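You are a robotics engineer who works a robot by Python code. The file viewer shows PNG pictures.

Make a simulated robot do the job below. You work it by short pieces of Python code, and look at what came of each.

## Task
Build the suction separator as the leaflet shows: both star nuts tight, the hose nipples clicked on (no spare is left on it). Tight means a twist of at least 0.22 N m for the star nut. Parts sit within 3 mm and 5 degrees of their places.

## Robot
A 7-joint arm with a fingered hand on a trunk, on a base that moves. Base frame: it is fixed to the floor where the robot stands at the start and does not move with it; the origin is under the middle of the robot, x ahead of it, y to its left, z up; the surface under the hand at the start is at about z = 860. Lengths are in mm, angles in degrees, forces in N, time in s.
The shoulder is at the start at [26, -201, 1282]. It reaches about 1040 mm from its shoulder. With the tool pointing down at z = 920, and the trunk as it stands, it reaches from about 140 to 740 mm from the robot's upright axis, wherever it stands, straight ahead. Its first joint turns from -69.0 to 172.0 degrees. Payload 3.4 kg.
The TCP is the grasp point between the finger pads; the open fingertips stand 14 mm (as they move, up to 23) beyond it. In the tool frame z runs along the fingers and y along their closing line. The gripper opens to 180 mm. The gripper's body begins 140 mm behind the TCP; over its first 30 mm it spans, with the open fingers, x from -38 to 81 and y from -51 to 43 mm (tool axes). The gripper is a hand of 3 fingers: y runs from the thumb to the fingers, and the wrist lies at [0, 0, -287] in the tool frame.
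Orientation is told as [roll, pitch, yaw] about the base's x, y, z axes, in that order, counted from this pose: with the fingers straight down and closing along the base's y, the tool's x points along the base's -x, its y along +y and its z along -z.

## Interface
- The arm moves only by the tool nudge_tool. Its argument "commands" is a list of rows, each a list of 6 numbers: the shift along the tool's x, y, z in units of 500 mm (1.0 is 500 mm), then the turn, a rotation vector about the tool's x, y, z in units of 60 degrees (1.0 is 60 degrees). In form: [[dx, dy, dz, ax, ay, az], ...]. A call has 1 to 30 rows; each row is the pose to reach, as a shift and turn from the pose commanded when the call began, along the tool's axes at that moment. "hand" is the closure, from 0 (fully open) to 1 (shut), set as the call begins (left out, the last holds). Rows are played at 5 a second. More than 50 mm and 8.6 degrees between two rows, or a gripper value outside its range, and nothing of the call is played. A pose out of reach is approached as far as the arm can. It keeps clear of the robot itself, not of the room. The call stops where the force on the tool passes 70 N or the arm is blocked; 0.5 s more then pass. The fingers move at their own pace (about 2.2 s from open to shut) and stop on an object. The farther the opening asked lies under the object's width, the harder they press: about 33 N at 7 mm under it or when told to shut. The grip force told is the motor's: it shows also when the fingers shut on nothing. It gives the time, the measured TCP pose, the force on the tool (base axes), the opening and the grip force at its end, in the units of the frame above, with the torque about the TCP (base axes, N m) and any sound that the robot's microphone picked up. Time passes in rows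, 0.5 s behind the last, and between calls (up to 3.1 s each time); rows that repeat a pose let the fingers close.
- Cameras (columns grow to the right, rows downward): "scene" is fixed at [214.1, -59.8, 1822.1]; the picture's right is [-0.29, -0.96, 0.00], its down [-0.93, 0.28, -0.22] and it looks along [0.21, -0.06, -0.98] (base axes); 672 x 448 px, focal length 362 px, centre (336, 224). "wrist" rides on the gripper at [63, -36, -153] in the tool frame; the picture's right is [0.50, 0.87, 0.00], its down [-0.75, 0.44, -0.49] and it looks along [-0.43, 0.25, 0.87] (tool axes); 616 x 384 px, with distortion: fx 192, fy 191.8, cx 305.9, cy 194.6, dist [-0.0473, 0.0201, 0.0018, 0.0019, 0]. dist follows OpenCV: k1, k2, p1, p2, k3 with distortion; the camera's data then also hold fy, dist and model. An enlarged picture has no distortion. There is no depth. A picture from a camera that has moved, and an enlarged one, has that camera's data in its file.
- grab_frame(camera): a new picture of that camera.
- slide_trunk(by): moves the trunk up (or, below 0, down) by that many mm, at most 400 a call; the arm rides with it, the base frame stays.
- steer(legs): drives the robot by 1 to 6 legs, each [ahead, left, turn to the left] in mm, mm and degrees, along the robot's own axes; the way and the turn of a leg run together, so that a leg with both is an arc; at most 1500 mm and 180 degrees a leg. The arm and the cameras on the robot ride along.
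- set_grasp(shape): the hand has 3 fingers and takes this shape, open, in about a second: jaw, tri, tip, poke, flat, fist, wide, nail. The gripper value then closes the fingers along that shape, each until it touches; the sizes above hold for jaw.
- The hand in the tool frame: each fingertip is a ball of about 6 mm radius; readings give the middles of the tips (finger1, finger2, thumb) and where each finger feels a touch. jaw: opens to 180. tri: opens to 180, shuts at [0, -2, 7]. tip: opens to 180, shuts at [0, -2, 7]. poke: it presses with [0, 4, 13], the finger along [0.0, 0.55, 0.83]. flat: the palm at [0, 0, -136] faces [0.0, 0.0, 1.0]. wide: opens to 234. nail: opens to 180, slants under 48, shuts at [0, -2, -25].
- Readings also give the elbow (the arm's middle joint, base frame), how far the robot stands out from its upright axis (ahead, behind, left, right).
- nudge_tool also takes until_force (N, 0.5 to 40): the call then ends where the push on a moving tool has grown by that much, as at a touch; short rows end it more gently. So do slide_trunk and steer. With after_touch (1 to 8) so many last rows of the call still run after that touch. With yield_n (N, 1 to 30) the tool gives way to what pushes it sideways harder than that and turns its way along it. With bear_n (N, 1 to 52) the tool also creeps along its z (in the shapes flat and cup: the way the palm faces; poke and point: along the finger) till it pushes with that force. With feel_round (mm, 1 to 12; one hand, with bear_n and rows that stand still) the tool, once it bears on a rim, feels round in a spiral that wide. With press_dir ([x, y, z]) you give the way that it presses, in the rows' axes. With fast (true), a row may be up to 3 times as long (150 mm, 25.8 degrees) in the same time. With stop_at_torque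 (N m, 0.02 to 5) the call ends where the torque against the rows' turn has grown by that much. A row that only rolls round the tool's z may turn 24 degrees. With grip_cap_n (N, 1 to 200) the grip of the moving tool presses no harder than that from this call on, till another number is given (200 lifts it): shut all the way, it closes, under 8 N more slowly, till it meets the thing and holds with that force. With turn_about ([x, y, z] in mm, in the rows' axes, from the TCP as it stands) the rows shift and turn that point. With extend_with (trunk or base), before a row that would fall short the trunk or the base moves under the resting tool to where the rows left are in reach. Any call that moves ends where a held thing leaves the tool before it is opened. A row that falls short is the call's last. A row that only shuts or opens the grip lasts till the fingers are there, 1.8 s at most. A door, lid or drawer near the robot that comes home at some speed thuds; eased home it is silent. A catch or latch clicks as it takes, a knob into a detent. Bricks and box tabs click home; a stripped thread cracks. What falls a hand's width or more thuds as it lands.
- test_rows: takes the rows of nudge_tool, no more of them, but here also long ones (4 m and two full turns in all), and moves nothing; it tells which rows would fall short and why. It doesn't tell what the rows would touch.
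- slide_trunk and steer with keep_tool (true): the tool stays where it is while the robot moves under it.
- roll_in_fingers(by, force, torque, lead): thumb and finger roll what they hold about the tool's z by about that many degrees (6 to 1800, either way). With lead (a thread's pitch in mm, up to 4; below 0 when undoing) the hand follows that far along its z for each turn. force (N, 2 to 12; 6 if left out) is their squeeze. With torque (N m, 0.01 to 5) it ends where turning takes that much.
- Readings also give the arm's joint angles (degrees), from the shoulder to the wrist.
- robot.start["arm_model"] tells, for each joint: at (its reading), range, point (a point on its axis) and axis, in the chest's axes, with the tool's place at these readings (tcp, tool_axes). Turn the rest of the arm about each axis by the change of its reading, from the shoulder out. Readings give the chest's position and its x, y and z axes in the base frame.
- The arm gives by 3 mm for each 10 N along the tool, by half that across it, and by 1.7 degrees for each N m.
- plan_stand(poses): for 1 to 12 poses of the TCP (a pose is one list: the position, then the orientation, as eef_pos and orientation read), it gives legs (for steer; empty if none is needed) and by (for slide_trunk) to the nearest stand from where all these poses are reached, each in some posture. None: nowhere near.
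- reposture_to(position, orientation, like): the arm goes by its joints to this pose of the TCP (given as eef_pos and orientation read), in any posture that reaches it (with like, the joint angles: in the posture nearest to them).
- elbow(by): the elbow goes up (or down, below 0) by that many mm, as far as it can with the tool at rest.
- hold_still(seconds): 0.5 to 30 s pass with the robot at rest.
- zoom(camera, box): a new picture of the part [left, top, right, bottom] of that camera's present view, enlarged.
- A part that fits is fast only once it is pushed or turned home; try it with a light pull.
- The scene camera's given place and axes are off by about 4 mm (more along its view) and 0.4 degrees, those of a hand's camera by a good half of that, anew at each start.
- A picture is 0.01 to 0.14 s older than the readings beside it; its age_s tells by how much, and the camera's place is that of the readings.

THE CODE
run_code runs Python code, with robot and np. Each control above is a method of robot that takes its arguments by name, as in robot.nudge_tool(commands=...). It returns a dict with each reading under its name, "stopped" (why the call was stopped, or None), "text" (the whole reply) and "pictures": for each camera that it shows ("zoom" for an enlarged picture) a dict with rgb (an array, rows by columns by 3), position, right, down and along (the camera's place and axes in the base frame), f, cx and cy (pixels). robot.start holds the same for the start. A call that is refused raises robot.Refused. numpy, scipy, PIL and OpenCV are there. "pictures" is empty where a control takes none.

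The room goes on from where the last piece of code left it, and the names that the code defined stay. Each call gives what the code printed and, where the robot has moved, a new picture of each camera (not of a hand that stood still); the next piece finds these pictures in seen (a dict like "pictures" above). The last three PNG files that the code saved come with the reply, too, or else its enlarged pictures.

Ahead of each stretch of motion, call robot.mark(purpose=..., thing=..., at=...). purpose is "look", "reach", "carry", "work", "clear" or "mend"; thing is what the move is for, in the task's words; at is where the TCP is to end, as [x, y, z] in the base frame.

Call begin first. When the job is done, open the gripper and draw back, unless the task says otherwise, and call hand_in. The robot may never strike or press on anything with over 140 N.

Request:
begin()

```text
The code runs in /workdir/runs/start0.
t: 0.0
eef_pos: [322.2, -460.0, 1155.8]
orientation: [0.0, 0.2, -0.1]
contact_force: [-0.8, -1.3, 0.8]
torque: [0.0, 0.0, -0.01]
finger_gap: 180.0
grip_force: 0.0
shape: jaw
fingertips: [[83.3, 48.0, 7.0], [-82.7, 48.7, 7.3], [-0.5, -96.3, 6.8]]
joint angles: [36.5, 111.9, -16.3, 131.3, 116.9, -93.4, -57.8]
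elbow: [-26.9, -560.7, 1410.2]
trunk travel left (down, up): [-388.0, 154.0]
robot x, y, heading: [-0.9, -0.9, 0.0]
stands out: [416.0, 257.0, 238.0, 653.0]
chest position: [7.7, -7.7, 1280.7]
chest axes: [[0.9998, 0.0001, -0.0198], [0.0, 1.0, 0.0058], [0.0198, -0.0058, 0.9998]]
at 0 s; pictures: scene, wrist
```

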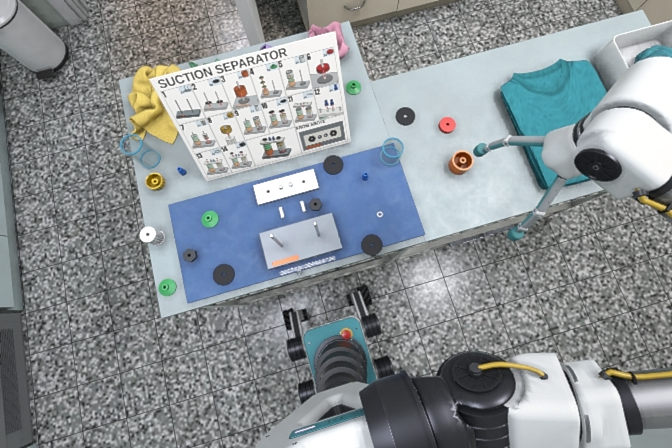

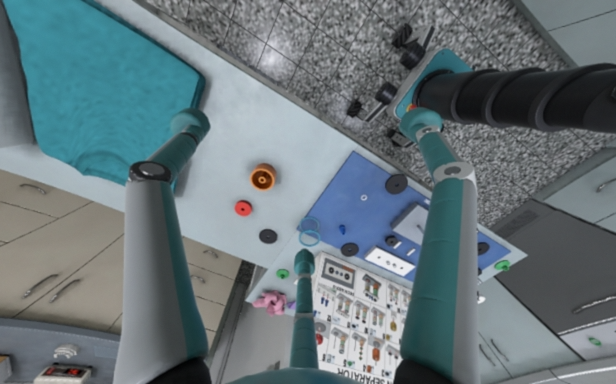

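```python
from PIL import Image
import json
def save(p,name,scale=1):
    im=Image.fromarray(np.asarray(p['rgb']).astype(np.uint8))
    if scale!=1: im=im.resize((int(im.width*scale),int(im.height*scale)),Image.LANCZOS)
    im.save(name)
print(robot.start.keys())
for k,v in robot.start.items():
    if k not in('pictures',): print(k, v)
for k,v in robot.start['pictures'].items():
    print(k,{a:b for a,b in v.items() if a!='rgb'})
r=robot.zoom(camera='scene',box=[140,20,365,190])
print(r['text'])
print({a:b for a,b in r['pictures']['zoom'].items() if a!='rgb'}, r['pictures']['zoom']['rgb'].shape)
save(r['pictures']['zoom'],'a.png',1.5)
```

```text
dict_keys(['stopped', 'text', 't', 'eef_pos', 'orientation', 'contact_force', 'torque', 'finger_gap', 'grip_force', 'shape', 'fingertips', 'joint angles', 'elbow', 'trunk travel left (down, up)', 'robot x, y, heading', 'stands out', 'chest position', 'chest axes', 'pictures', 'arm_model'])
stopped None
text t: 0.0
eef_pos: [322.2, -460.0, 1155.8]
orientation: [0.0, 0.2, -0.1]
contact_force: [-0.8, -1.3, 0.8]
torque: [0.0, 0.0, -0.01]
finger_gap: 180.0
grip_force: 0.0
shape: jaw
fingertips: [[83.3, 48.0, 7.0], [-82.7, 48.7, 7.3], [-0.5, -96.3, 6.8]]
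joint angles: [36.5, 111.9, -16.3, 131.3, 116.9, -93.4, -57.8]
elbow: [-26.9, -560.7, 1410.2]
trunk travel left (down, up): [-388.0, 154.0]
robot x, y, heading: [-0.9, -0.9, 0.0]
stands out: [416.0, 257.0, 238.0, 653.0]
chest position: [7.7, -7.7, 1280.7]
chest axes: [[0.9998, 0.0001, -0.0198], [0.0, 1.0, 0.0058], [0.0198, -0.0058, 0.9998]]
t 0.0
eef_pos [322.2, -460.0, 1155.8]
orientation [0.0, 0.2, -0.1]
contact_force [-0.8, -1.3, 0.8]
torque [0.0, 0.0, -0.01]
finger_gap 180.0
grip_force 0.0
shape jaw
fingertips [[83.3, 48.0, 7.0], [-82.7, 48.7, 7.3], [-0.5, -96.3, 6.8]]
joint angles [36.5, 111.9, -16.3, 131.3, 116.9, -93.4, -57.8]
elbow [-26.9, -560.7, 1410.2]
trunk travel left (down, up) [-388.0, 154.0]
robot x, y, heading [-0.9, -0.9, 0.0]
stands out [416.0, 257.0, 238.0, 653.0]
chest position [7.7, -7.7, 1280.7]
chest axes [[0.9998, 0.0001, -0.0198], [0.0, 1.0, 0.0058], [0.0198, -0.0058, 0.9998]]
arm_model {'at': [36.49, 111.95, -16.31, 131.3, 116.93, -93.44, -57.77], 'range': [[-66.0, 170.0], [-23.0, 147.0], [-147.0, 147.0], [2.0, 144.0], [-164.0, 164.0], [-115.0, 115.0], [-172.0, 172.0]], 'point': [[18.7, -118.5, 1.3], [18.7, -193.5, 1.7], [-7.0, -300.3, 37.0], [-37.2, -553.0, 131.0], [72.8, -516.9, 154.1], [311.8, -444.1, 172.5], [312.9, -444.7, 117.5]], 'axis': [[-0.0001, -1.0, 0.0058], [-0.8034, -0.0034, -0.5954], [-0.2227, -0.9257, 0.3057], [-0.3044, 0.3639, 0.8803], [0.8428, 0.5336, 0.0708], [0.5337, -0.8455, 0.0196], [0.0197, -0.0107, -0.9997]], 'slides': [False, False, False, False, False, False, False], 'tcp': [317.4, -447.1, -114.6], 'tool_axes': [[-0.9998, -0.0008, -0.0196], [-0.0006, 0.9999, -0.0107], [0.0197, -0.0107, -0.9997]]}
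scene {'position': array([ 214.1,  -59.8, 1822.1]), 'right': array([-0.2911, -0.9567,  0.    ]), 'down': array([-0.9339,  0.2842, -0.2169]), 'along': array([ 0.2075, -0.0631, -0.9762]), 'f': 361.5, 'cx': 336.0, 'cy': 224.0, 'age_s': 0.112}
wrist {'position': array([ 260.8, -498.2, 1307. ]), 'right': array([-5.007e-01,  8.656e-01,  7.000e-04]), 'down': array([0.7535, 0.4354, 0.4925]), 'along': array([ 0.426 ,  0.2472, -0.8703]), 'f': 192.0, 'cx': 305.9, 'cy': 194.6, 'fy': 191.8, 'dist': array([-0.0473,  0.0201,  0.0018,  0.0019,  0.    ]), 'model': 'radial', 'age_s': 0.022}
2.64 times; it has an f, cx and cy of its own
{'position': array([ 214.1,  -59.8, 1822.1]), 'right': array([-0.2911, -0.9567,  0.    ]), 'down': array([-0.9339,  0.2842, -0.2169]), 'along': array([ 0.2075, -0.0631, -0.9762]), 'f': 952.8, 'cx': 556.0, 'cy': 537.6, 'age_s': 0.112} (448, 672, 3)
at 0 s; pictures: a.png
```

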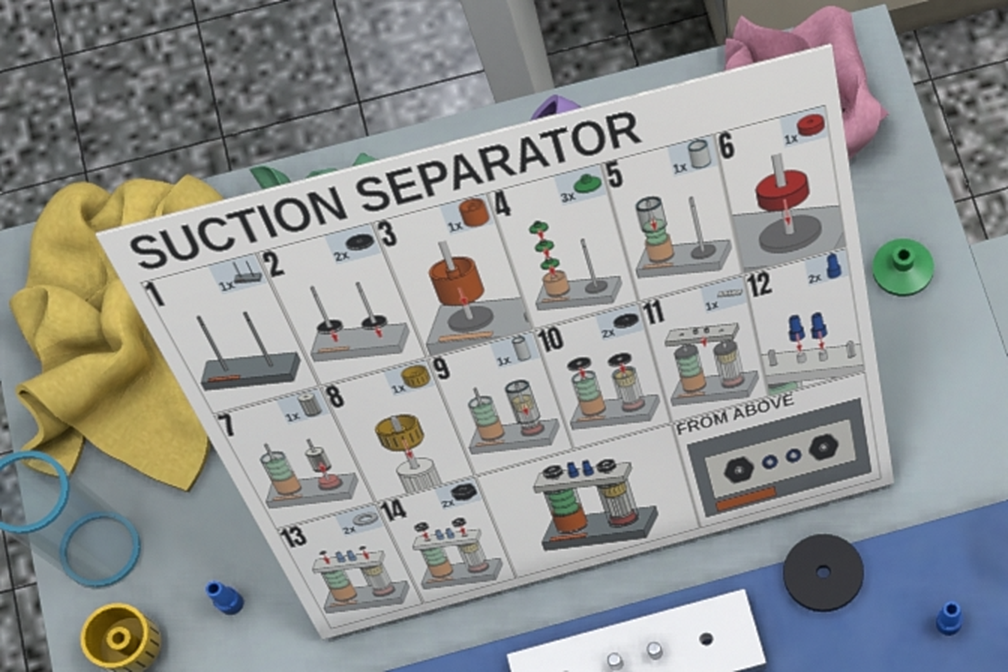

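```python
import cv2
def mosaic(box,cam='scene',S=6):
    l,t,rr,b=box
    W,H=(672,448)
    w,h=W/S,H/S
    out=np.zeros((int((b-t)*S),int((rr-l)*S),3),np.float32); cnt=np.zeros(out.shape[:2],np.float32)
    f0,cx0,cy0=361.5,336.0,224.0
    y=t
    while y<b:
        x=l
        while x<rr:
            bx=[x,y,x+w,y+h]
            p=robot.zoom(camera=cam,box=bx)['pictures']['zoom']
            s=p['f']/f0
            # zoom px u -> orig: (u-cx)/s+cx0 -> mosaic (orig-l)*S
            M=np.array([[S/s,0,((-p['cx'])/s+cx0-l)*S],[0,S/s,((-p['cy'])/s+cy0-t)*S]])
            im=cv2.warpAffine(p['rgb'].astype(np.float32),M,(out.shape[1],out.shape[0]))
            m=cv2.warpAffine(np.ones(p['rgb'].shape[:2],np.float32),M,(out.shape[1],out.shape[0]))
            out+=im;cnt+=m
            x+=w-4
        y+=h-4
    out/=np.maximum(cnt,1e-3)[...,None]
    P=dict(p);P['rgb']=out.clip(0,255).astype(np.uint8);P['f']=f0*S;P['cx']=(cx0-l)*S;P['cy']=(cy0-t)*S
    return P
M0=mosaic([105,15,500,325])
print(M0['rgb'].shape)
save(M0,'m0.png')
# leaflet corners in a.png (1.5x of zoom)
def a2m(u,v):
    u/=1.5;v/=1.5
    return [(u-556)/952.8*M0['f']+M0['cx'],(v-537.6)/952.8*M0['f']+M0['cy']]
src=np.float32([a2m(97,233),a2m(830,44),a2m(893,482),a2m(322,638)])
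dst=np.float32([[0,0],[1800,0],[1800,1400],[0,1400]])
Hh=cv2.getPerspectiveTransform(src,dst)
L=cv2.warpPerspective(M0['rgb'],Hh,(1800,1400),flags=cv2.INTER_CUBIC)
Image.fromarray(L).save('leaf.png')
```

```text
(1860, 2370, 3)
at 0 s; pictures: leaf.png
```

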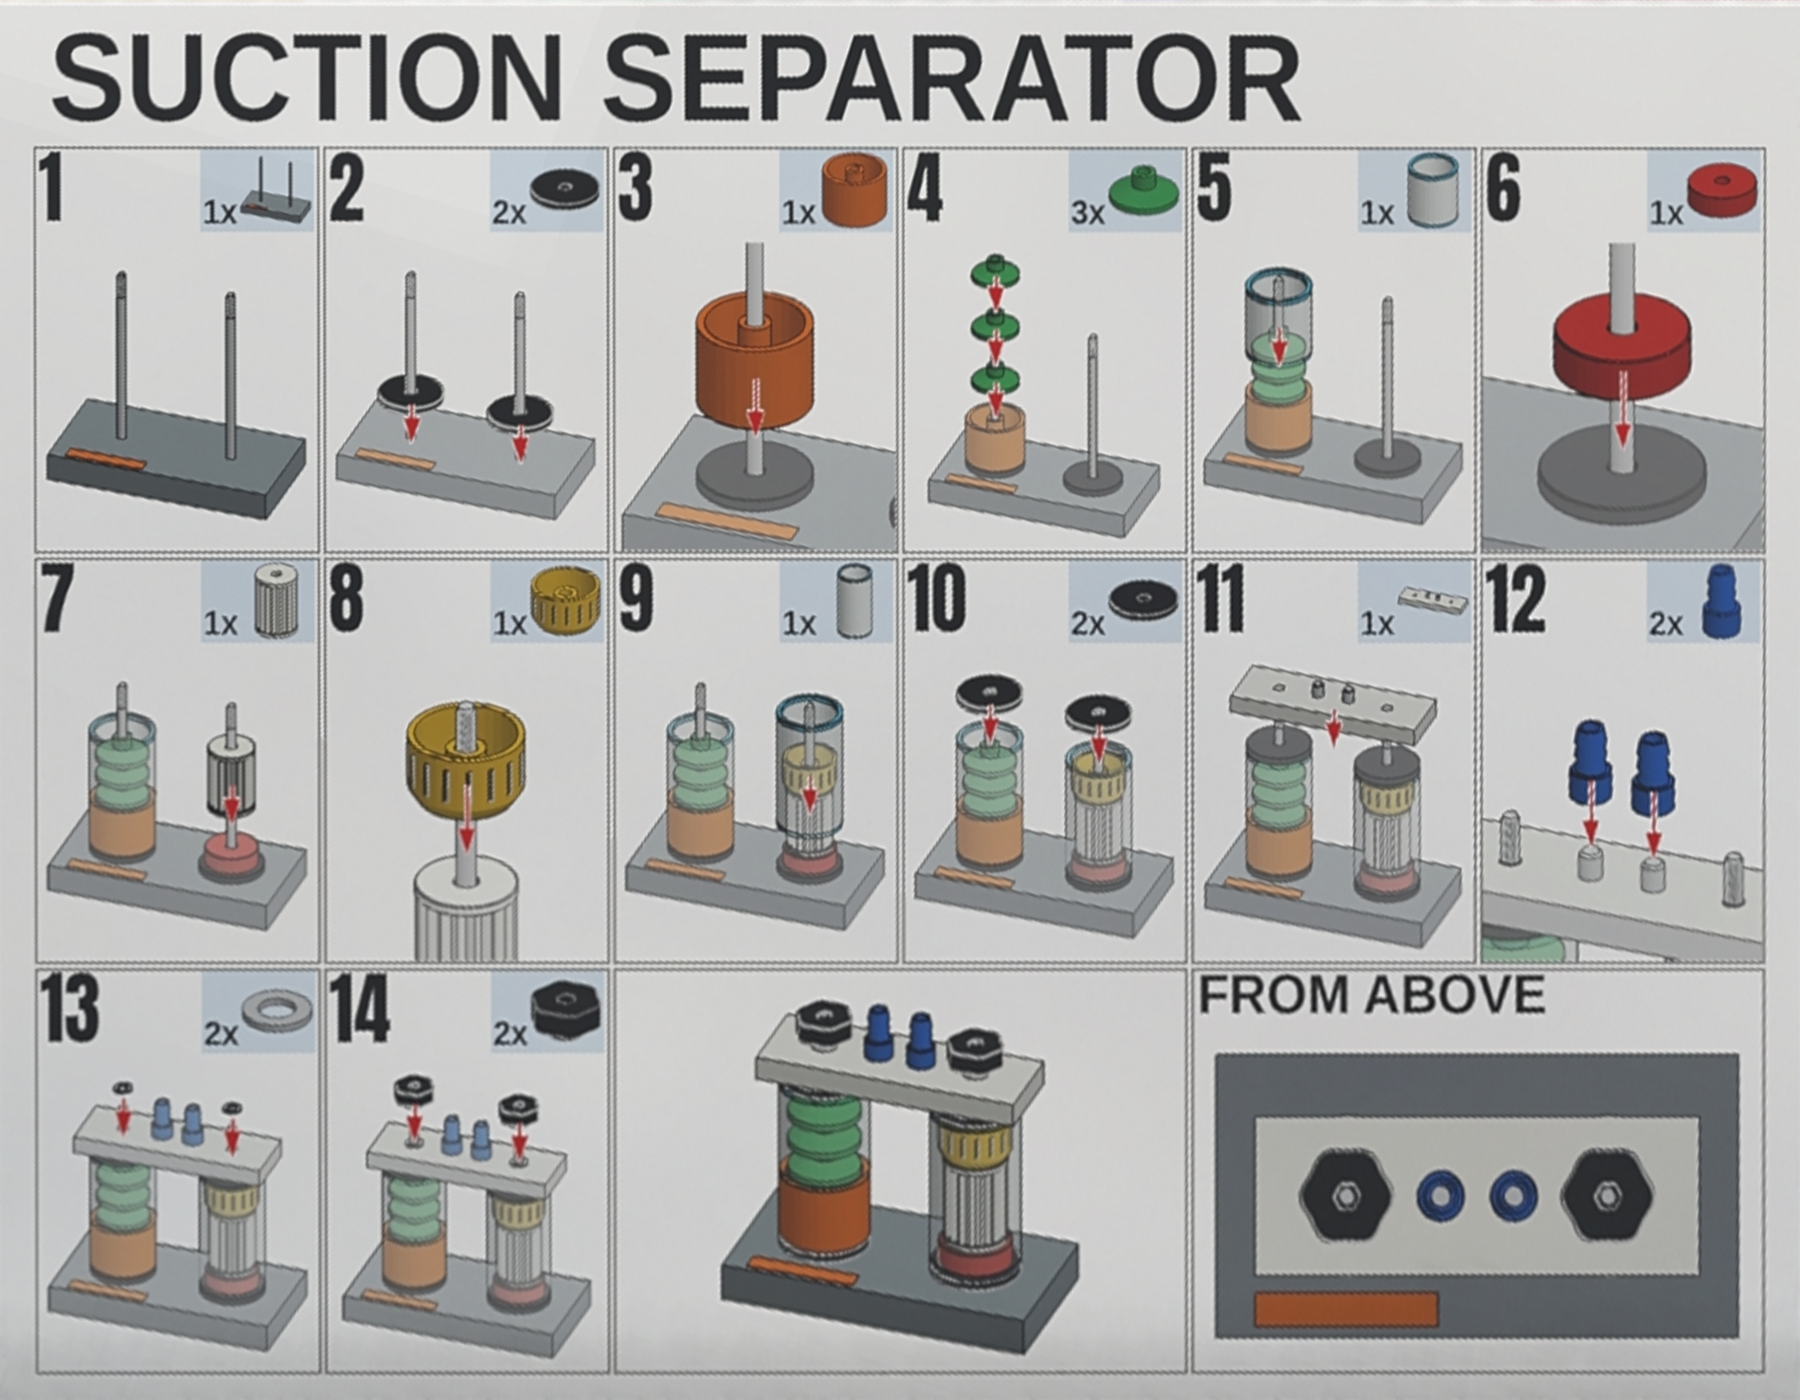

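```python
im=M0['rgb']
Image.fromarray(im[600:1860,0:1200]).save('b.png')
Image.fromarray(im[300:1600,1100:2370]).save('c.png')
```

```text
at 0 s; pictures: b.png, c.png
```

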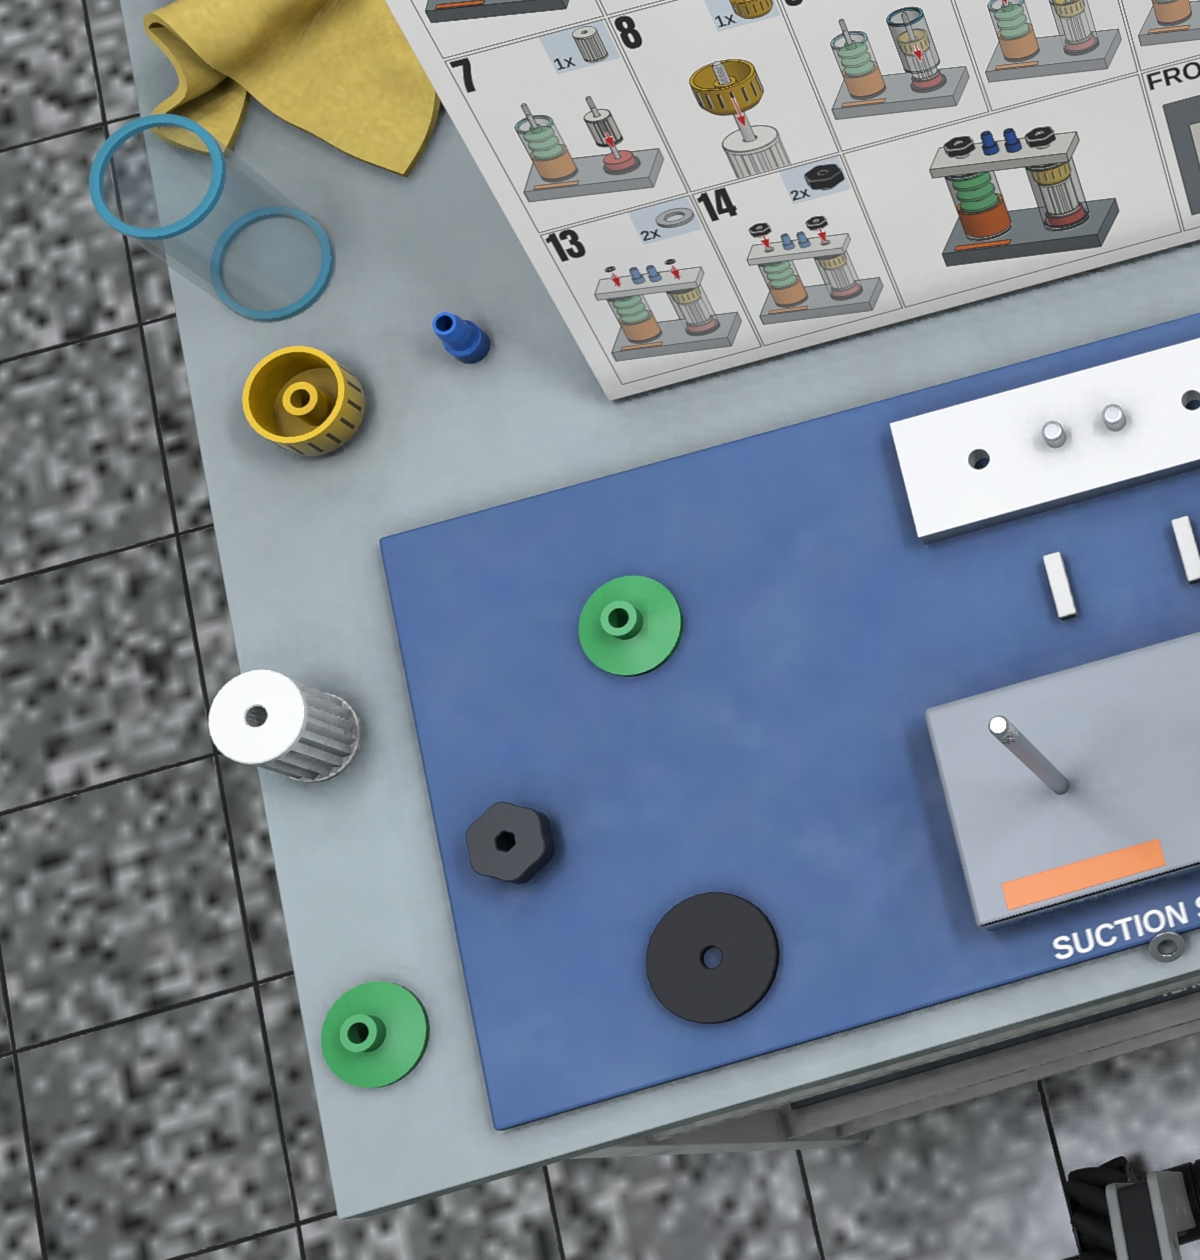

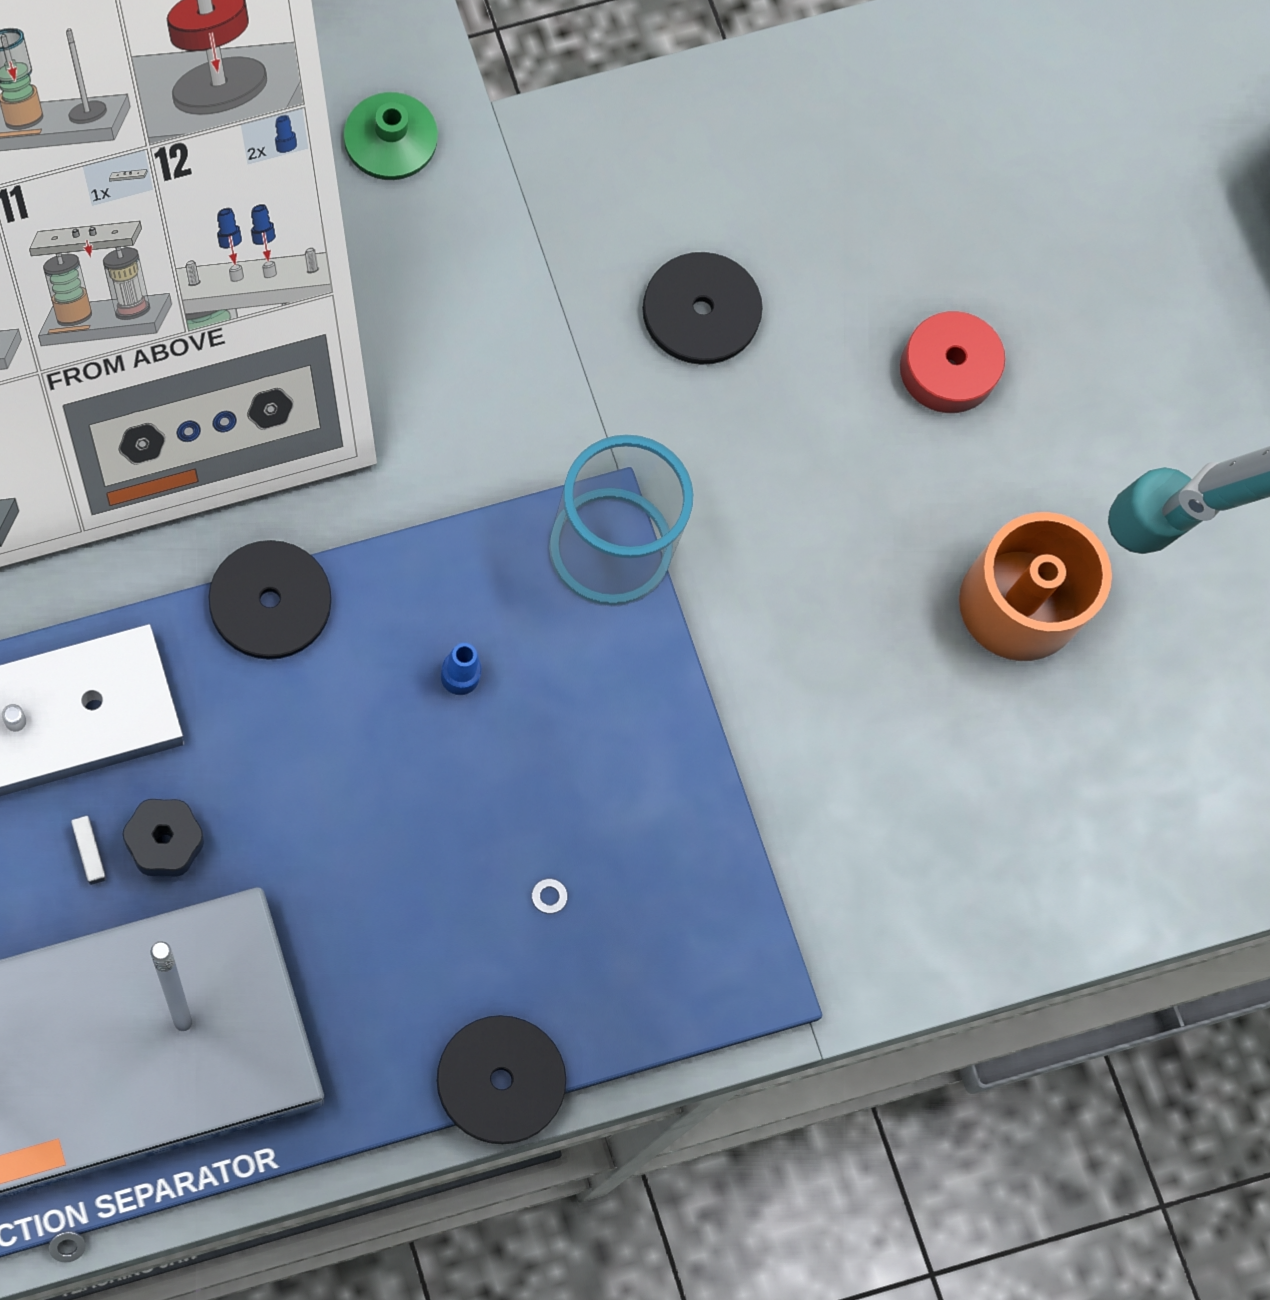

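```python
def ray(P,u,v):
    x=(u-P['cx'])/P['f'];y=(v-P['cy'])/P.get('fy',P['f'])
    if 'dist' in P:
        K=np.array([[P['f'],0,P['cx']],[0,P['fy'],P['cy']],[0,0,1]])
        x,y=cv2.undistortPoints(np.array([[[u,v]]],float),K,np.array(P['dist']))[0,0]
    d=np.array(P['along'])+x*np.array(P['right'])+y*np.array(P['down'])
    return np.array(P['position'],float),d/np.linalg.norm(d)
def atz(P,u,v,z):
    o,d=ray(P,u,v);return o+d*(z-o[2])/d[2]
def proj(P,X):
    X=np.asarray(X,float);d=X-np.array(P['position'])
    z=d@np.array(P['along']);x=d@np.array(P['right'])/z;y=d@np.array(P['down'])/z
    if 'dist' in P:
        k1,k2,p1,p2,k3=P['dist'];r2=x*x+y*y;s=1+k1*r2+k2*r2*r2
        x,y=x*s+2*p1*x*y+p2*(r2+2*x*x),y*s+p1*(r2+2*y*y)+2*p2*x*y
    return np.stack([P['cx']+P['f']*x,P['cy']+P.get('fy',P['f'])*y],-1)
B=lambda u,v:(u,v+600)
C=lambda u,v:(u+1100,v+300)
rough={'tubeL_bot':(B(272,263),860),'yellow':(B(312,406),860),'nipL':(B(470,343),860),'greenM':(B(630,625),865),'filter':(B(310,732),860),'nutL':(B(507,842),875),'gaskL':(B(712,957),866),'greenL':(B(375,1033),863),'washF':(B(1166,947),862),'rodL':(B(1061,787),882),'rodR':(C(183,1023),882),'greenR':(C(391,135),863),'gaskRR':(C(702,306),864),'red':(C(955,355),875),'orange':(C(1022,600),860),'tubeS':(C(611,545),862),'gaskB':(C(269,597),866),'nipR':(C(460,675),862),'washR':(C(549,895),863),'gaskF':(C(501,1078),866),'nutR':(C(162,834),875),'plateHL':(B(978,459),874),'plateHR':(C(92,700),874),'leafBL':(B(610,400),860),'leafBR':(C(376,464),860)}
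for k,(uv,z) in rough.items(): print(k,atz(M0,*uv,z).round(1))
for i,b in enumerate([[220,150,390,260],[330,160,500,290]]):
    p=robot.zoom(camera='wrist',box=b)['pictures']['zoom'];save(p,f'w{i}.png',1.5);print({a:b for a,b in p.items() if a!='rgb'})
p=robot.zoom(camera='scene',box=[460,110,672,251])['pictures']['zoom'];save(p,'h.png',1.5)
```

```text
tubeL_bot [753.5 327.3 860. ]
yellow [677.7 322.6 860. ]
nipL [686.8 245.8 860. ]
greenM [530.2 202.3 865. ]
filter [525.3 352.5 860. ]
nutL [446.9 272.6 875. ]
gaskL [373.2 200.4 866. ]
greenL [384.3 349.2 863. ]
washF [320.    9.3 862. ]
rodL [398.3  33.  882. ]
rodR [397.3 -68.1 882. ]
greenR [ 799.7 -292.2  863. ]
gaskRR [ 666.8 -408.3  864. ]
red [ 602.3 -511.1  875. ]
orange [ 481.2 -503.7  860. ]
tubeS [ 563.1 -326.7  862. ]
gaskB [ 583.6 -163.9  866. ]
nipR [ 522.2 -238.4  862. ]
washR [ 409.4 -244.5  863. ]
gaskF [ 335.2 -196.8  866. ]
nutR [485.  -83.5 875. ]
plateHL [557.2  30.7 874. ]
plateHR [556.  -70.6 874. ]
leafBL [640.1 189.  860. ]
leafBR [ 635.8 -233.1  860. ]
{'position': array([ 260.8, -498.2, 1307. ]), 'right': array([-5.007e-01,  8.656e-01,  7.000e-04]), 'down': array([0.7535, 0.4354, 0.4925]), 'along': array([ 0.426 ,  0.2472, -0.8703]), 'f': 662.3, 'cx': 312.0, 'cy': 156.3, 'age_s': 0.022}
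{'position': array([ 260.8, -498.2, 1307. ]), 'right': array([-5.007e-01,  8.656e-01,  7.000e-04]), 'down': array([0.7535, 0.4354, 0.4925]), 'along': array([ 0.426 ,  0.2472, -0.8703]), 'f': 555.5, 'cx': -14.3, 'cy': 103.7, 'age_s': 0.022}
at 0 s; pictures: w0.png, w1.png, h.png
```

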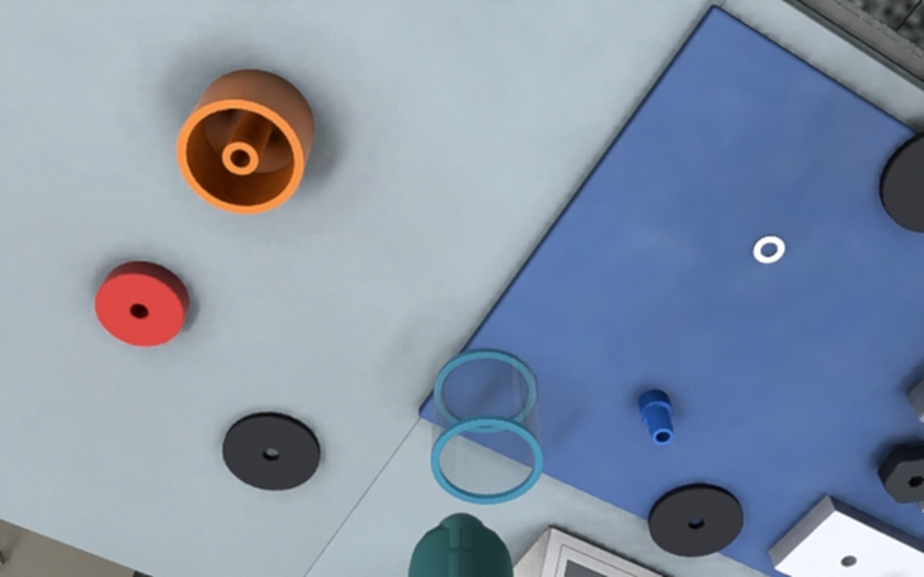

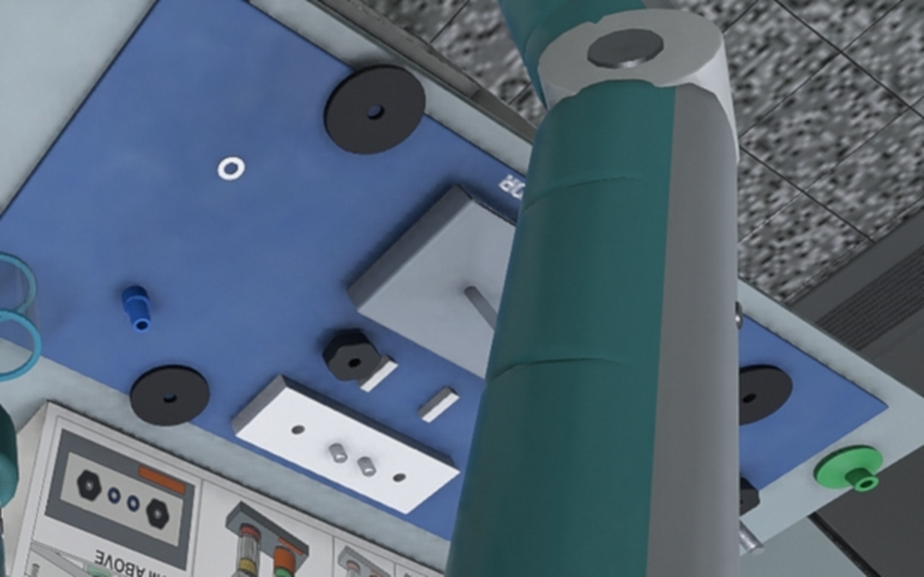

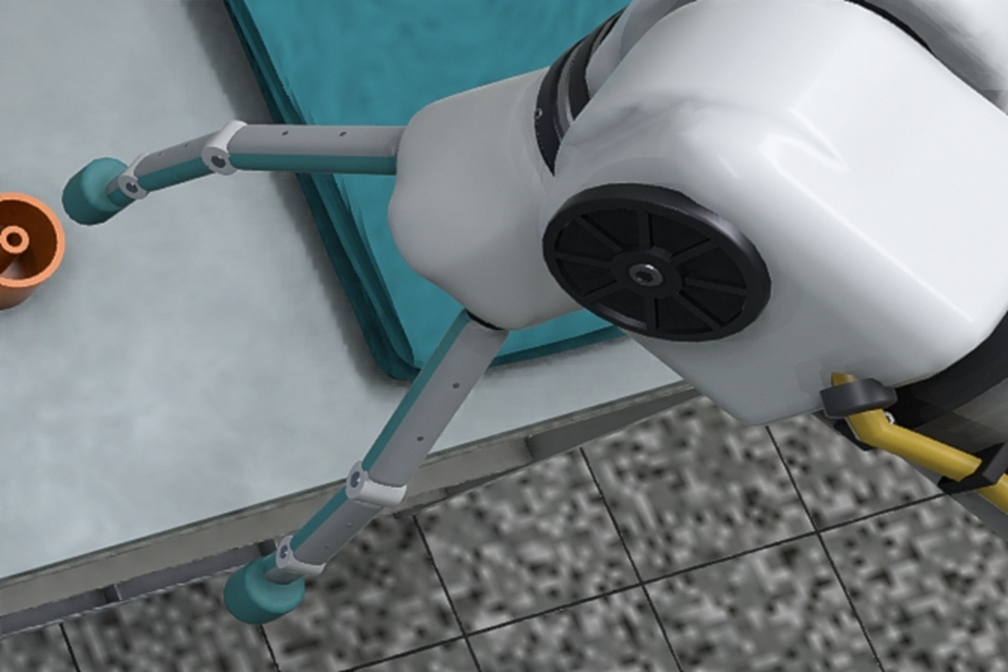

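```python
from scipy.spatial.transform import Rotation as Rot
R0=np.diag([-1.,1,-1])
def Rof(o): return Rot.from_euler('xyz',o,degrees=True).as_matrix()@R0
def oOf(R): return Rot.from_matrix(R@R0.T).as_euler('xyz',degrees=True)
st=robot.start
Rt=Rof(st['orientation']);pt=np.array(st['eef_pos'])
ims=[]
for i,tp in enumerate(st['fingertips']):
    X=pt+Rt@np.array(tp)
    for cam in ['wrist','scene']:
        uv=proj(st['pictures'][cam],X)
        w=60 if cam=='wrist' else 56
        p=robot.zoom(camera=cam,box=[uv[0]-w,uv[1]-w*.66,uv[0]+w,uv[1]+w*.66])['pictures']['zoom']
        im=p['rgb'].copy();q=proj(p,X);d=(X-p['position'])@p['along']
        cv2.circle(im,(int(q[0]),int(q[1])),int(6*p['f']/d),(255,0,0),1)
        ims.append(cv2.resize(im,(616,400)))
Image.fromarray(np.vstack([np.hstack(ims[0:2]),np.hstack(ims[2:4]),np.hstack(ims[4:6])])).save('t.png')
for k,(uv,z) in rough.items():
    X=atz(M0,*uv,z)
    res=[]
    for yaw in (0,60,120):
        r=robot.plan_stand(poses=[[X[0],X[1],880,0,0,yaw]])
        res.append(r['text'][:100].replace('\n',' '))
    print(k,X.round(0),res)
```

```text
tubeL_bot [753. 327. 860.] ['legs: [[75.0, 450.0, 0.0]] by: -200.0', 'legs: [[75.0, 450.0, 0.0]] by: -200.0', 'legs: [[75.0, 450.0, 0.0]] by: -200.0']
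yellow [678. 323. 860.] ['legs: [[75.0, 450.0, 0.0]] by: 0.0', 'legs: [[75.0, 450.0, 0.0]] by: 0.0', 'legs: [[75.0, 450.0, 0.0]] by: 0.0']
nipL [687. 246. 860.] ['legs: [[0.0, 75.0, 0.0], [0.0, 0.0, 30.0]] by: -200.0', 'legs: [[0.0, 75.0, 0.0], [0.0, 0.0, 30.0]] by: -200.0', 'legs: [[0.0, 75.0, 0.0], [0.0, 0.0, 30.0]] by: -200.0']
greenM [530. 202. 865.] ['legs: [[0.0, 75.0, 0.0]] by: -100.0', 'legs: [[0.0, 75.0, 0.0]] by: -100.0', 'legs: [[0.0, 75.0, 0.0]] by: -100.0']
filter [525. 353. 860.] ['legs: [[0.0, 225.0, 0.0]] by: 0.0', 'legs: [[0.0, 225.0, 0.0]] by: 0.0', 'legs: [[0.0, 225.0, 0.0]] by: 0.0']
nutL [447. 273. 875.] ['legs: [[0.0, 75.0, 0.0]] by: 0.0', 'legs: [[0.0, 75.0, 0.0]] by: 0.0', 'legs: [[0.0, 75.0, 0.0]] by: 0.0']
gaskL [373. 200. 866.] ['legs: [] by: 0.0', 'legs: [] by: 0.0', 'legs: [] by: 0.0']
greenL [384. 349. 863.] ['legs: [[0.0, 75.0, 0.0]] by: 0.0', 'legs: [[0.0, 75.0, 0.0]] by: 0.0', 'legs: [[0.0, 75.0, 0.0]] by: 0.0']
washF [320.   9. 862.] ['legs: [] by: 0.0', 'legs: [] by: 0.0', 'legs: [] by: 0.0']
rodL [398.  33. 882.] ['legs: [] by: 0.0', 'legs: [] by: 0.0', 'legs: [] by: 0.0']
rodR [397. -68. 882.] ['legs: [] by: 0.0', 'legs: [] by: 0.0', 'legs: [] by: 0.0']
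greenR [ 800. -292.  863.] ['legs: [[0.0, -75.0, 0.0], [0.0, 0.0, 30.0]] by: -300.0', 'legs: [[0.0, -75.0, 0.0], [0.0, 0.0, 30.0]] by: -300.0', 'legs: [[0.0, -75.0, 0.0], [0.0, 0.0, 30.0]] by: -300.0']
gaskRR [ 667. -408.  864.] ['legs: [] by: -300.0', 'legs: [] by: -300.0', 'legs: [] by: -300.0']
red [ 602. -511.  875.] ['legs: [[0.0, -75.0, 0.0]] by: -100.0', 'legs: [[0.0, -75.0, 0.0]] by: -100.0', 'legs: [[0.0, -75.0, 0.0]] by: -100.0']
orange [ 481. -504.  860.] ['legs: [] by: 0.0', 'legs: [] by: 0.0', 'legs: [] by: 0.0']
tubeS [ 563. -327.  862.] ['legs: [] by: 0.0', 'legs: [] by: 0.0', 'legs: [] by: 0.0']
gaskB [ 584. -164.  866.] ['legs: [] by: 0.0', 'legs: [] by: 0.0', 'legs: [] by: 0.0']
nipR [ 522. -238.  862.] ['legs: [] by: 0.0', 'legs: [] by: 0.0', 'legs: [] by: 0.0']
washR [ 409. -244.  863.] ['legs: [] by: 0.0', 'legs: [] by: 0.0', 'legs: [] by: 0.0']
gaskF [ 335. -197.  866.] ['legs: [] by: 0.0', 'legs: [] by: 0.0', 'legs: [] by: 0.0']
nutR [485. -84. 875.] ['legs: [] by: 0.0', 'legs: [] by: 0.0', 'legs: [] by: 0.0']
plateHL [557.  31. 874.] ['legs: [] by: 0.0', 'legs: [] by: 0.0', 'legs: [] by: 0.0']
plateHR [556. -71. 874.] ['legs: [] by: 0.0', 'legs: [] by: 0.0', 'legs: [] by: 0.0']
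leafBL [640. 189. 860.] ['legs: [[0.0, 0.0, 30.0]] by: -100.0', 'legs: [[0.0, 0.0, 30.0]] by: -100.0', 'legs: [[0.0, 0.0, 30.0]] by: -100.0']
leafBR [ 636. -233.  860.] ['legs: [] by: -100.0', 'legs: [] by: -100.0', 'legs: [] by: -100.0']
at 0 s; pictures: scene, wrist, t.png
```

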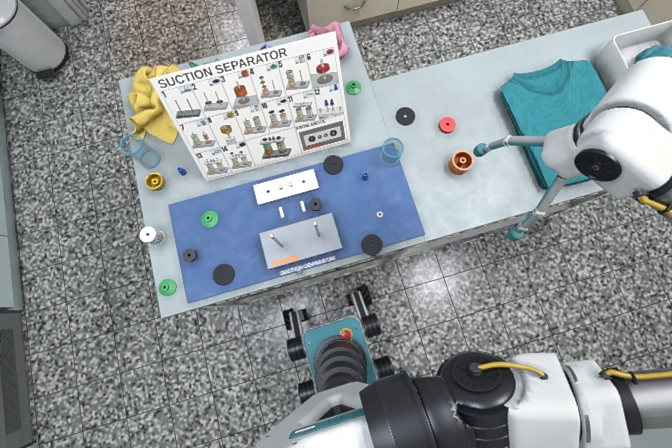

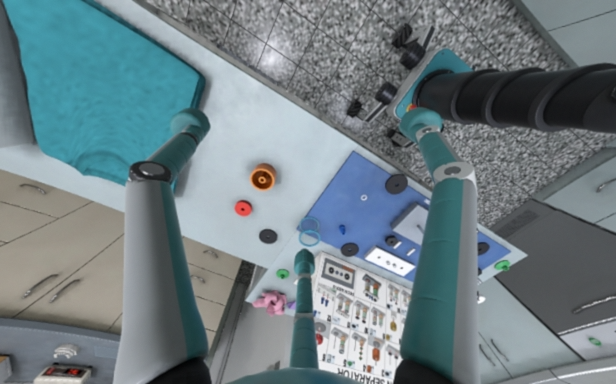

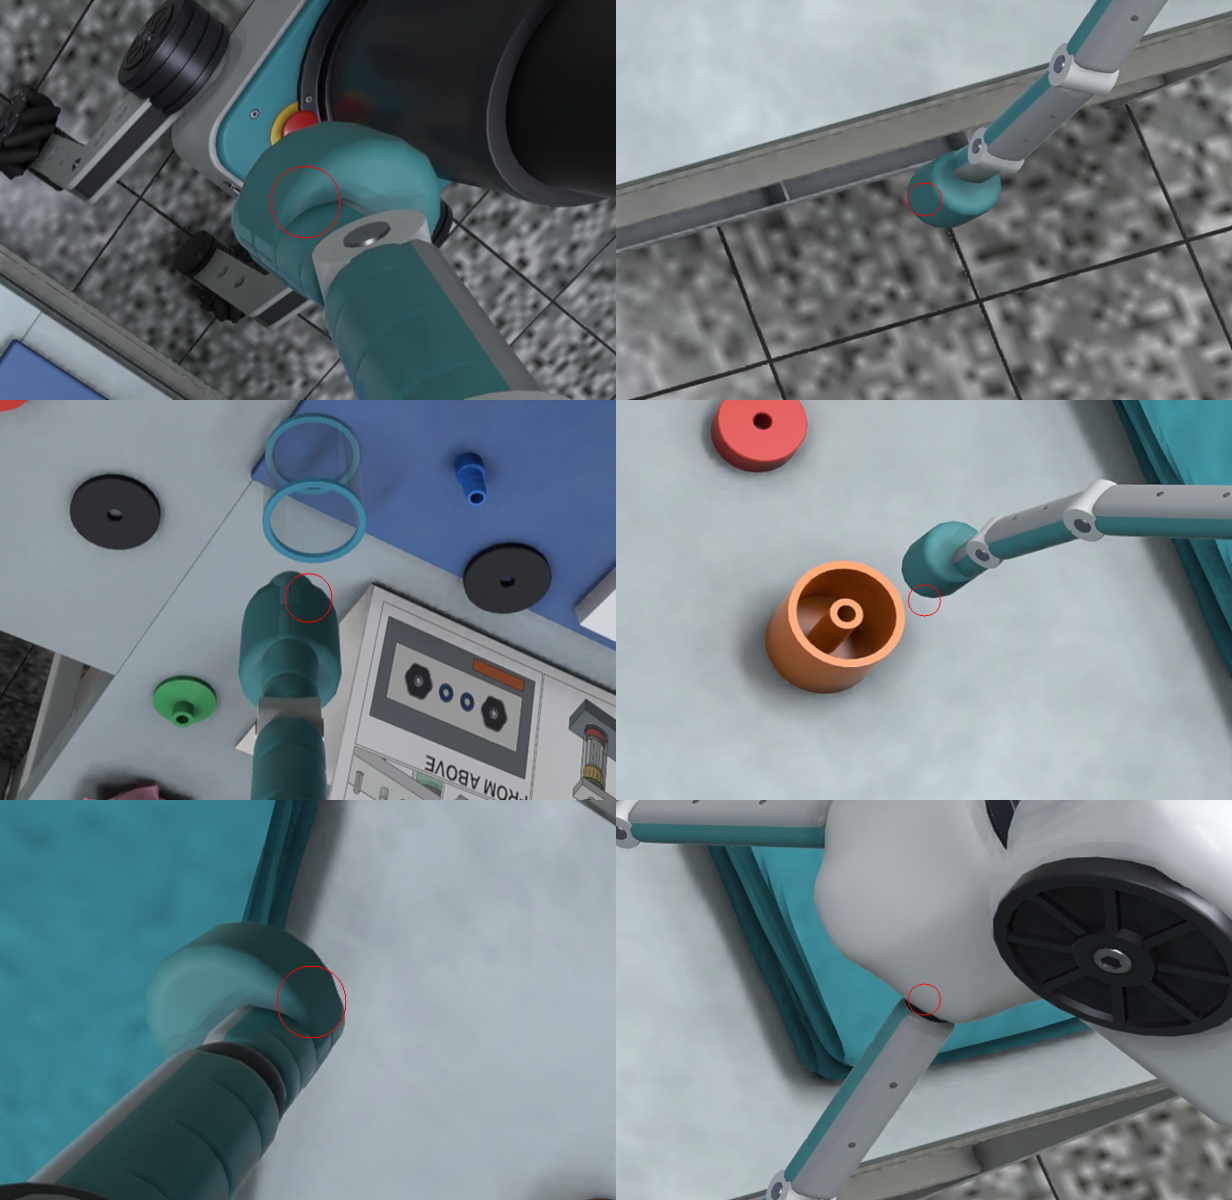

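```python
from scipy.optimize import least_squares
from scipy.ndimage import map_coordinates, gaussian_filter
def zoom_at(cam,X,half_mm=45,base=None):
    base=base or seen[cam]
    uv=proj(base,X);d=(np.asarray(X)-base['position'])@base['along']
    H,W=base['rgb'].shape[:2]
    hh=max(half_mm*base['f']/d,H/12);hw=hh*W/H
    l=min(max(uv[0]-hw,0),W-2*hw);t=min(max(uv[1]-hh,0),H-2*hh)
    return robot.zoom(camera=cam,box=[float(l),float(t),float(l+2*hw),float(t+2*hh)])['pictures']['zoom']
def tri(obs):
    A=np.zeros((3,3));b=np.zeros(3)
    for P,(u,v) in obs:
        o,d=ray(P,u,v);M=np.eye(3)-np.outer(d,d);A+=M;b+=M@o
    X=np.linalg.solve(A,b)
    err=[np.linalg.norm(np.cross(X-ray(P,*uv)[0],ray(P,*uv)[1])) for P,uv in obs]
    return X,np.round(err,2)
def circ(c,r,n=72,a0=0,a1=360):
    a=np.radians(np.linspace(a0,a1,n,endpoint=False));return np.asarray(c)+r*np.stack([np.cos(a),np.sin(a),0*a],1)
def edgepts(P,c,r,w=2.0,n=90,a0=0,a1=360,thr=0.25,sig=0.8):
    im=P['rgb'].astype(np.float32)
    a=np.radians(np.linspace(a0,a1,n,endpoint=False));e=np.stack([np.cos(a),np.sin(a),0*a],1)
    s=np.linspace(-w,w,41)
    X=np.asarray(c)+(r+s)[None,:,None]*e[:,None,:]
    uv=proj(P,X)
    prof=np.stack([map_coordinates(gaussian_filter(im[...,k],sig),[uv[...,1],uv[...,0]],order=1,mode='nearest') for k in range(3)],-1)
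    g=np.linalg.norm(np.gradient(prof,axis=1),axis=-1);g=gaussian_filter(g,(0,1.2))
    j=g[:,2:-2].argmax(1)+2;ii=np.arange(n)
    gm=g[ii,j];den=g[ii,j-1]-2*gm+g[ii,j+1]
    dj=np.clip(np.where(den<-1e-9,0.5*(g[ii,j-1]-g[ii,j+1])/np.minimum(den,-1e-9),0),-1,1)
    rr=r+s[j]+dj*(s[1]-s[0])
    pts=proj(P,np.asarray(c)+rr[:,None]*e)
    H,W=im.shape[:2]
    ok=(gm>thr*np.median(gm))&(j>2)&(j<38)&(pts[:,0]>1)&(pts[:,0]<W-2)&(pts[:,1]>1)&(pts[:,1]<H-2)
    return pts[ok]
def back(P,pts,z):
    return np.array([atz(P,u,v,z) for u,v in pts])
def fitc(P,c,r,w=2.0,fixr=False,it=3,**kw):
    c=np.array(c,float)
    for i in range(it):
        pts=edgepts(P,c,r,w=w if i==0 else max(w*0.5,min(w,0.8)),**kw);X=back(P,pts,c[2])
        f=lambda q:np.hypot(X[:,0]-q[0],X[:,1]-q[1])-(r if fixr else q[2])
        s=least_squares(f,[c[0],c[1],r],loss='cauchy',f_scale=0.15)
        c[:2]=s.x[:2]
        if not fixr:r=s.x[2]
    res=f(s.x)
    return c,r,float(np.mean(np.abs(res)<0.3))*len(res)/kw.get('n',90)
def draw(P,circles,scale=1.5,pts=()):
    im=cv2.resize(P['rgb'],None,fx=scale,fy=scale,interpolation=cv2.INTER_CUBIC)
    for c,r in circles:
        for u,v in proj(P,circ(c,r,48)): cv2.circle(im,(int(round((u+.5)*scale-.5)),int(round((v+.5)*scale-.5))),1,(255,0,255),-1)
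    for X in pts:
        u,v=proj(P,X);cv2.drawMarker(im,(int(round((u+.5)*scale-.5)),int(round((v+.5)*scale-.5))),(255,0,0),cv2.MARKER_CROSS,10,1)
    return im
def height_over(P,uv,xy):
    o,d=ray(P,*uv);t=((np.array(xy)-o[:2])@d[:2])/(d[:2]@d[:2]);X=o+t*d;return X
W0=mosaicW=None
rp={k:atz(M0,*uv,z) for k,(uv,z) in rough.items()}
print('rodL tip',height_over(M0,B(998,725),rp['rodL'][:2]),'rodR tip',height_over(M0,C(161,950),rp['rodR'][:2]))
print('tubeL top',height_over(M0,B(157,176),rp['tubeL_bot'][:2]),'tubeS top',height_over(M0,C(628,495),rp['tubeS'][:2]))
print('filter top',height_over(M0,B(256,716),rp['filter'][:2]),'orange top',height_over(M0,C(1047,571),rp['orange'][:2]))
w0={'position':np.array([260.8,-498.2,1307.]),'right':st['pictures']['wrist']['right'],'down':st['pictures']['wrist']['down'],'along':st['pictures']['wrist']['along'],'f':662.3*1.5,'cx':312*1.5+.25,'cy':156.3*1.5+.25}
w1=dict(w0,f=555.5*1.5,cx=-14.3*1.5+.25,cy=103.7*1.5+.25)
for k,a,b in [('orange',C(1047,571),(w0,(240,158))),('red',C(956,355),(w0,(139,311))),('gaskRR',C(702,305),(w0,(270,453))),('tubeS top',C(628,495),(w0,(486,461))),('tubeS bot',C(611,546),(w0,(485,391))),('nipR',C(464,654),(w0,(662,437))),('washR',C(549,895),(w0,(769,250))),('gaskB',C(269,597),(w0,(696,523))),('matcorner',C(821,1018),(w0,(716,6))),('gaskF',C(501,1078),(w1,(376,111))),('nutR',C(162,834),(w1,(354,362))),('plateHR',C(92,700),(w1,(298,429))),('plateHL',B(978,459),(w1,(399,477))),('pegR',B(1113,414),(w1,(340,457))),('baseBR',C(262,888),(w1,(356,306))),('baseFR',C(323,1100),(w1,(472,196))),('rodRbase',C(183,1023),(w1,(470,292))),('greenL',B(358,1032),(w1,(866,484))),('leafBR',C(376,464),(w0,(551,527)))]:
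    print(k,*tri([(M0,a),b]))
```

```text
rodL tip [ 397.63725458   34.24486919 1034.02202154] rodR tip [ 397.38467322  -66.68478593 1030.72643963]
tubeL top [752.87266875 328.12689219 957.08864362] tubeS top [ 563.4133391  -326.32398043  917.48301017]
filter top [523.995175   353.54364907 906.38150679] orange top [ 481.30905483 -503.65382634  894.83559207]
orange [ 473.1794396  -493.00598448  913.29247062] [3.01 3.01]
red [ 594.40508427 -503.54472468  885.18217958] [4.11 4.11]
gaskRR [ 659.77655192 -402.71466184  872.23303389] [3.94 3.94]
tubeS top [ 554.62904663 -320.22547409  932.89676984] [2.91 2.91]
tubeS bot [ 553.59466409 -320.44075242  878.86249995] [2.96 2.96]
nipR [ 515.23359821 -234.43746783  904.3705526 ] [2.24 2.24]
washR [ 404.85358043 -241.3535108   877.58126751] [1.59 1.59]
gaskB [ 575.93575069 -161.47408762  878.76021767] [2.73 2.73]
matcorner [ 317.40494236 -339.44069852  876.69275298] [0.74 0.74]
gaskF [ 332.14324359 -194.77974868  879.69961517] [1.35 1.35]
nutR [478.79741385 -82.69935514 889.72368995] [1.98 1.98]
plateHR [549.12869715 -69.76902734 886.41358212] [2.37 2.37]
plateHL [550.90533911  30.09340711 885.29920308] [2.15 2.15]
pegR [549.87908494 -33.99467716 895.27809557] [2.38 2.38]
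baseBR [ 440.84458706 -117.94816993  893.12764724] [2.34 2.34]
baseFR [ 343.53900298 -116.23403214  893.07132956] [1.51 1.51]
rodRbase [393.55906764 -67.82034274 897.07405439] [0.83 0.83]
greenL [382.21111322 348.73410543 880.30607369] [1.57 1.57]
leafBR [ 628.14987648 -229.74936139  871.16315267] [2.76 2.76]
at 0 s; pictures: none, as the robot has not moved
```

```python
p=robot.zoom(camera='scene',box=[150,240,462,448])['pictures']['zoom'];PZ=p
im=cv2.resize(p['rgb'],None,fx=2,fy=2,interpolation=cv2.INTER_CUBIC)
for x in range(0,500,100):
    for y in range(-400,800,100):
        u,v=proj(p,[x,y,0])*2
        cv2.circle(im,(int(u),int(v)),3,(255,0,0),-1);cv2.putText(im,f'{x},{y}',(int(u)+3,int(v)),0,0.4,(255,255,0),1)
Image.fromarray(im).save('a.png')
p=robot.zoom(camera='wrist',box=[300,0,616,200])['pictures']['zoom'];save(p,'b.png',2);PW1=p
p=robot.zoom(camera='wrist',box=[230,200,525,384])['pictures']['zoom'];save(p,'c.png',2);PW2=p
```

```text
at 0 s; pictures: a.png, b.png, c.png
```

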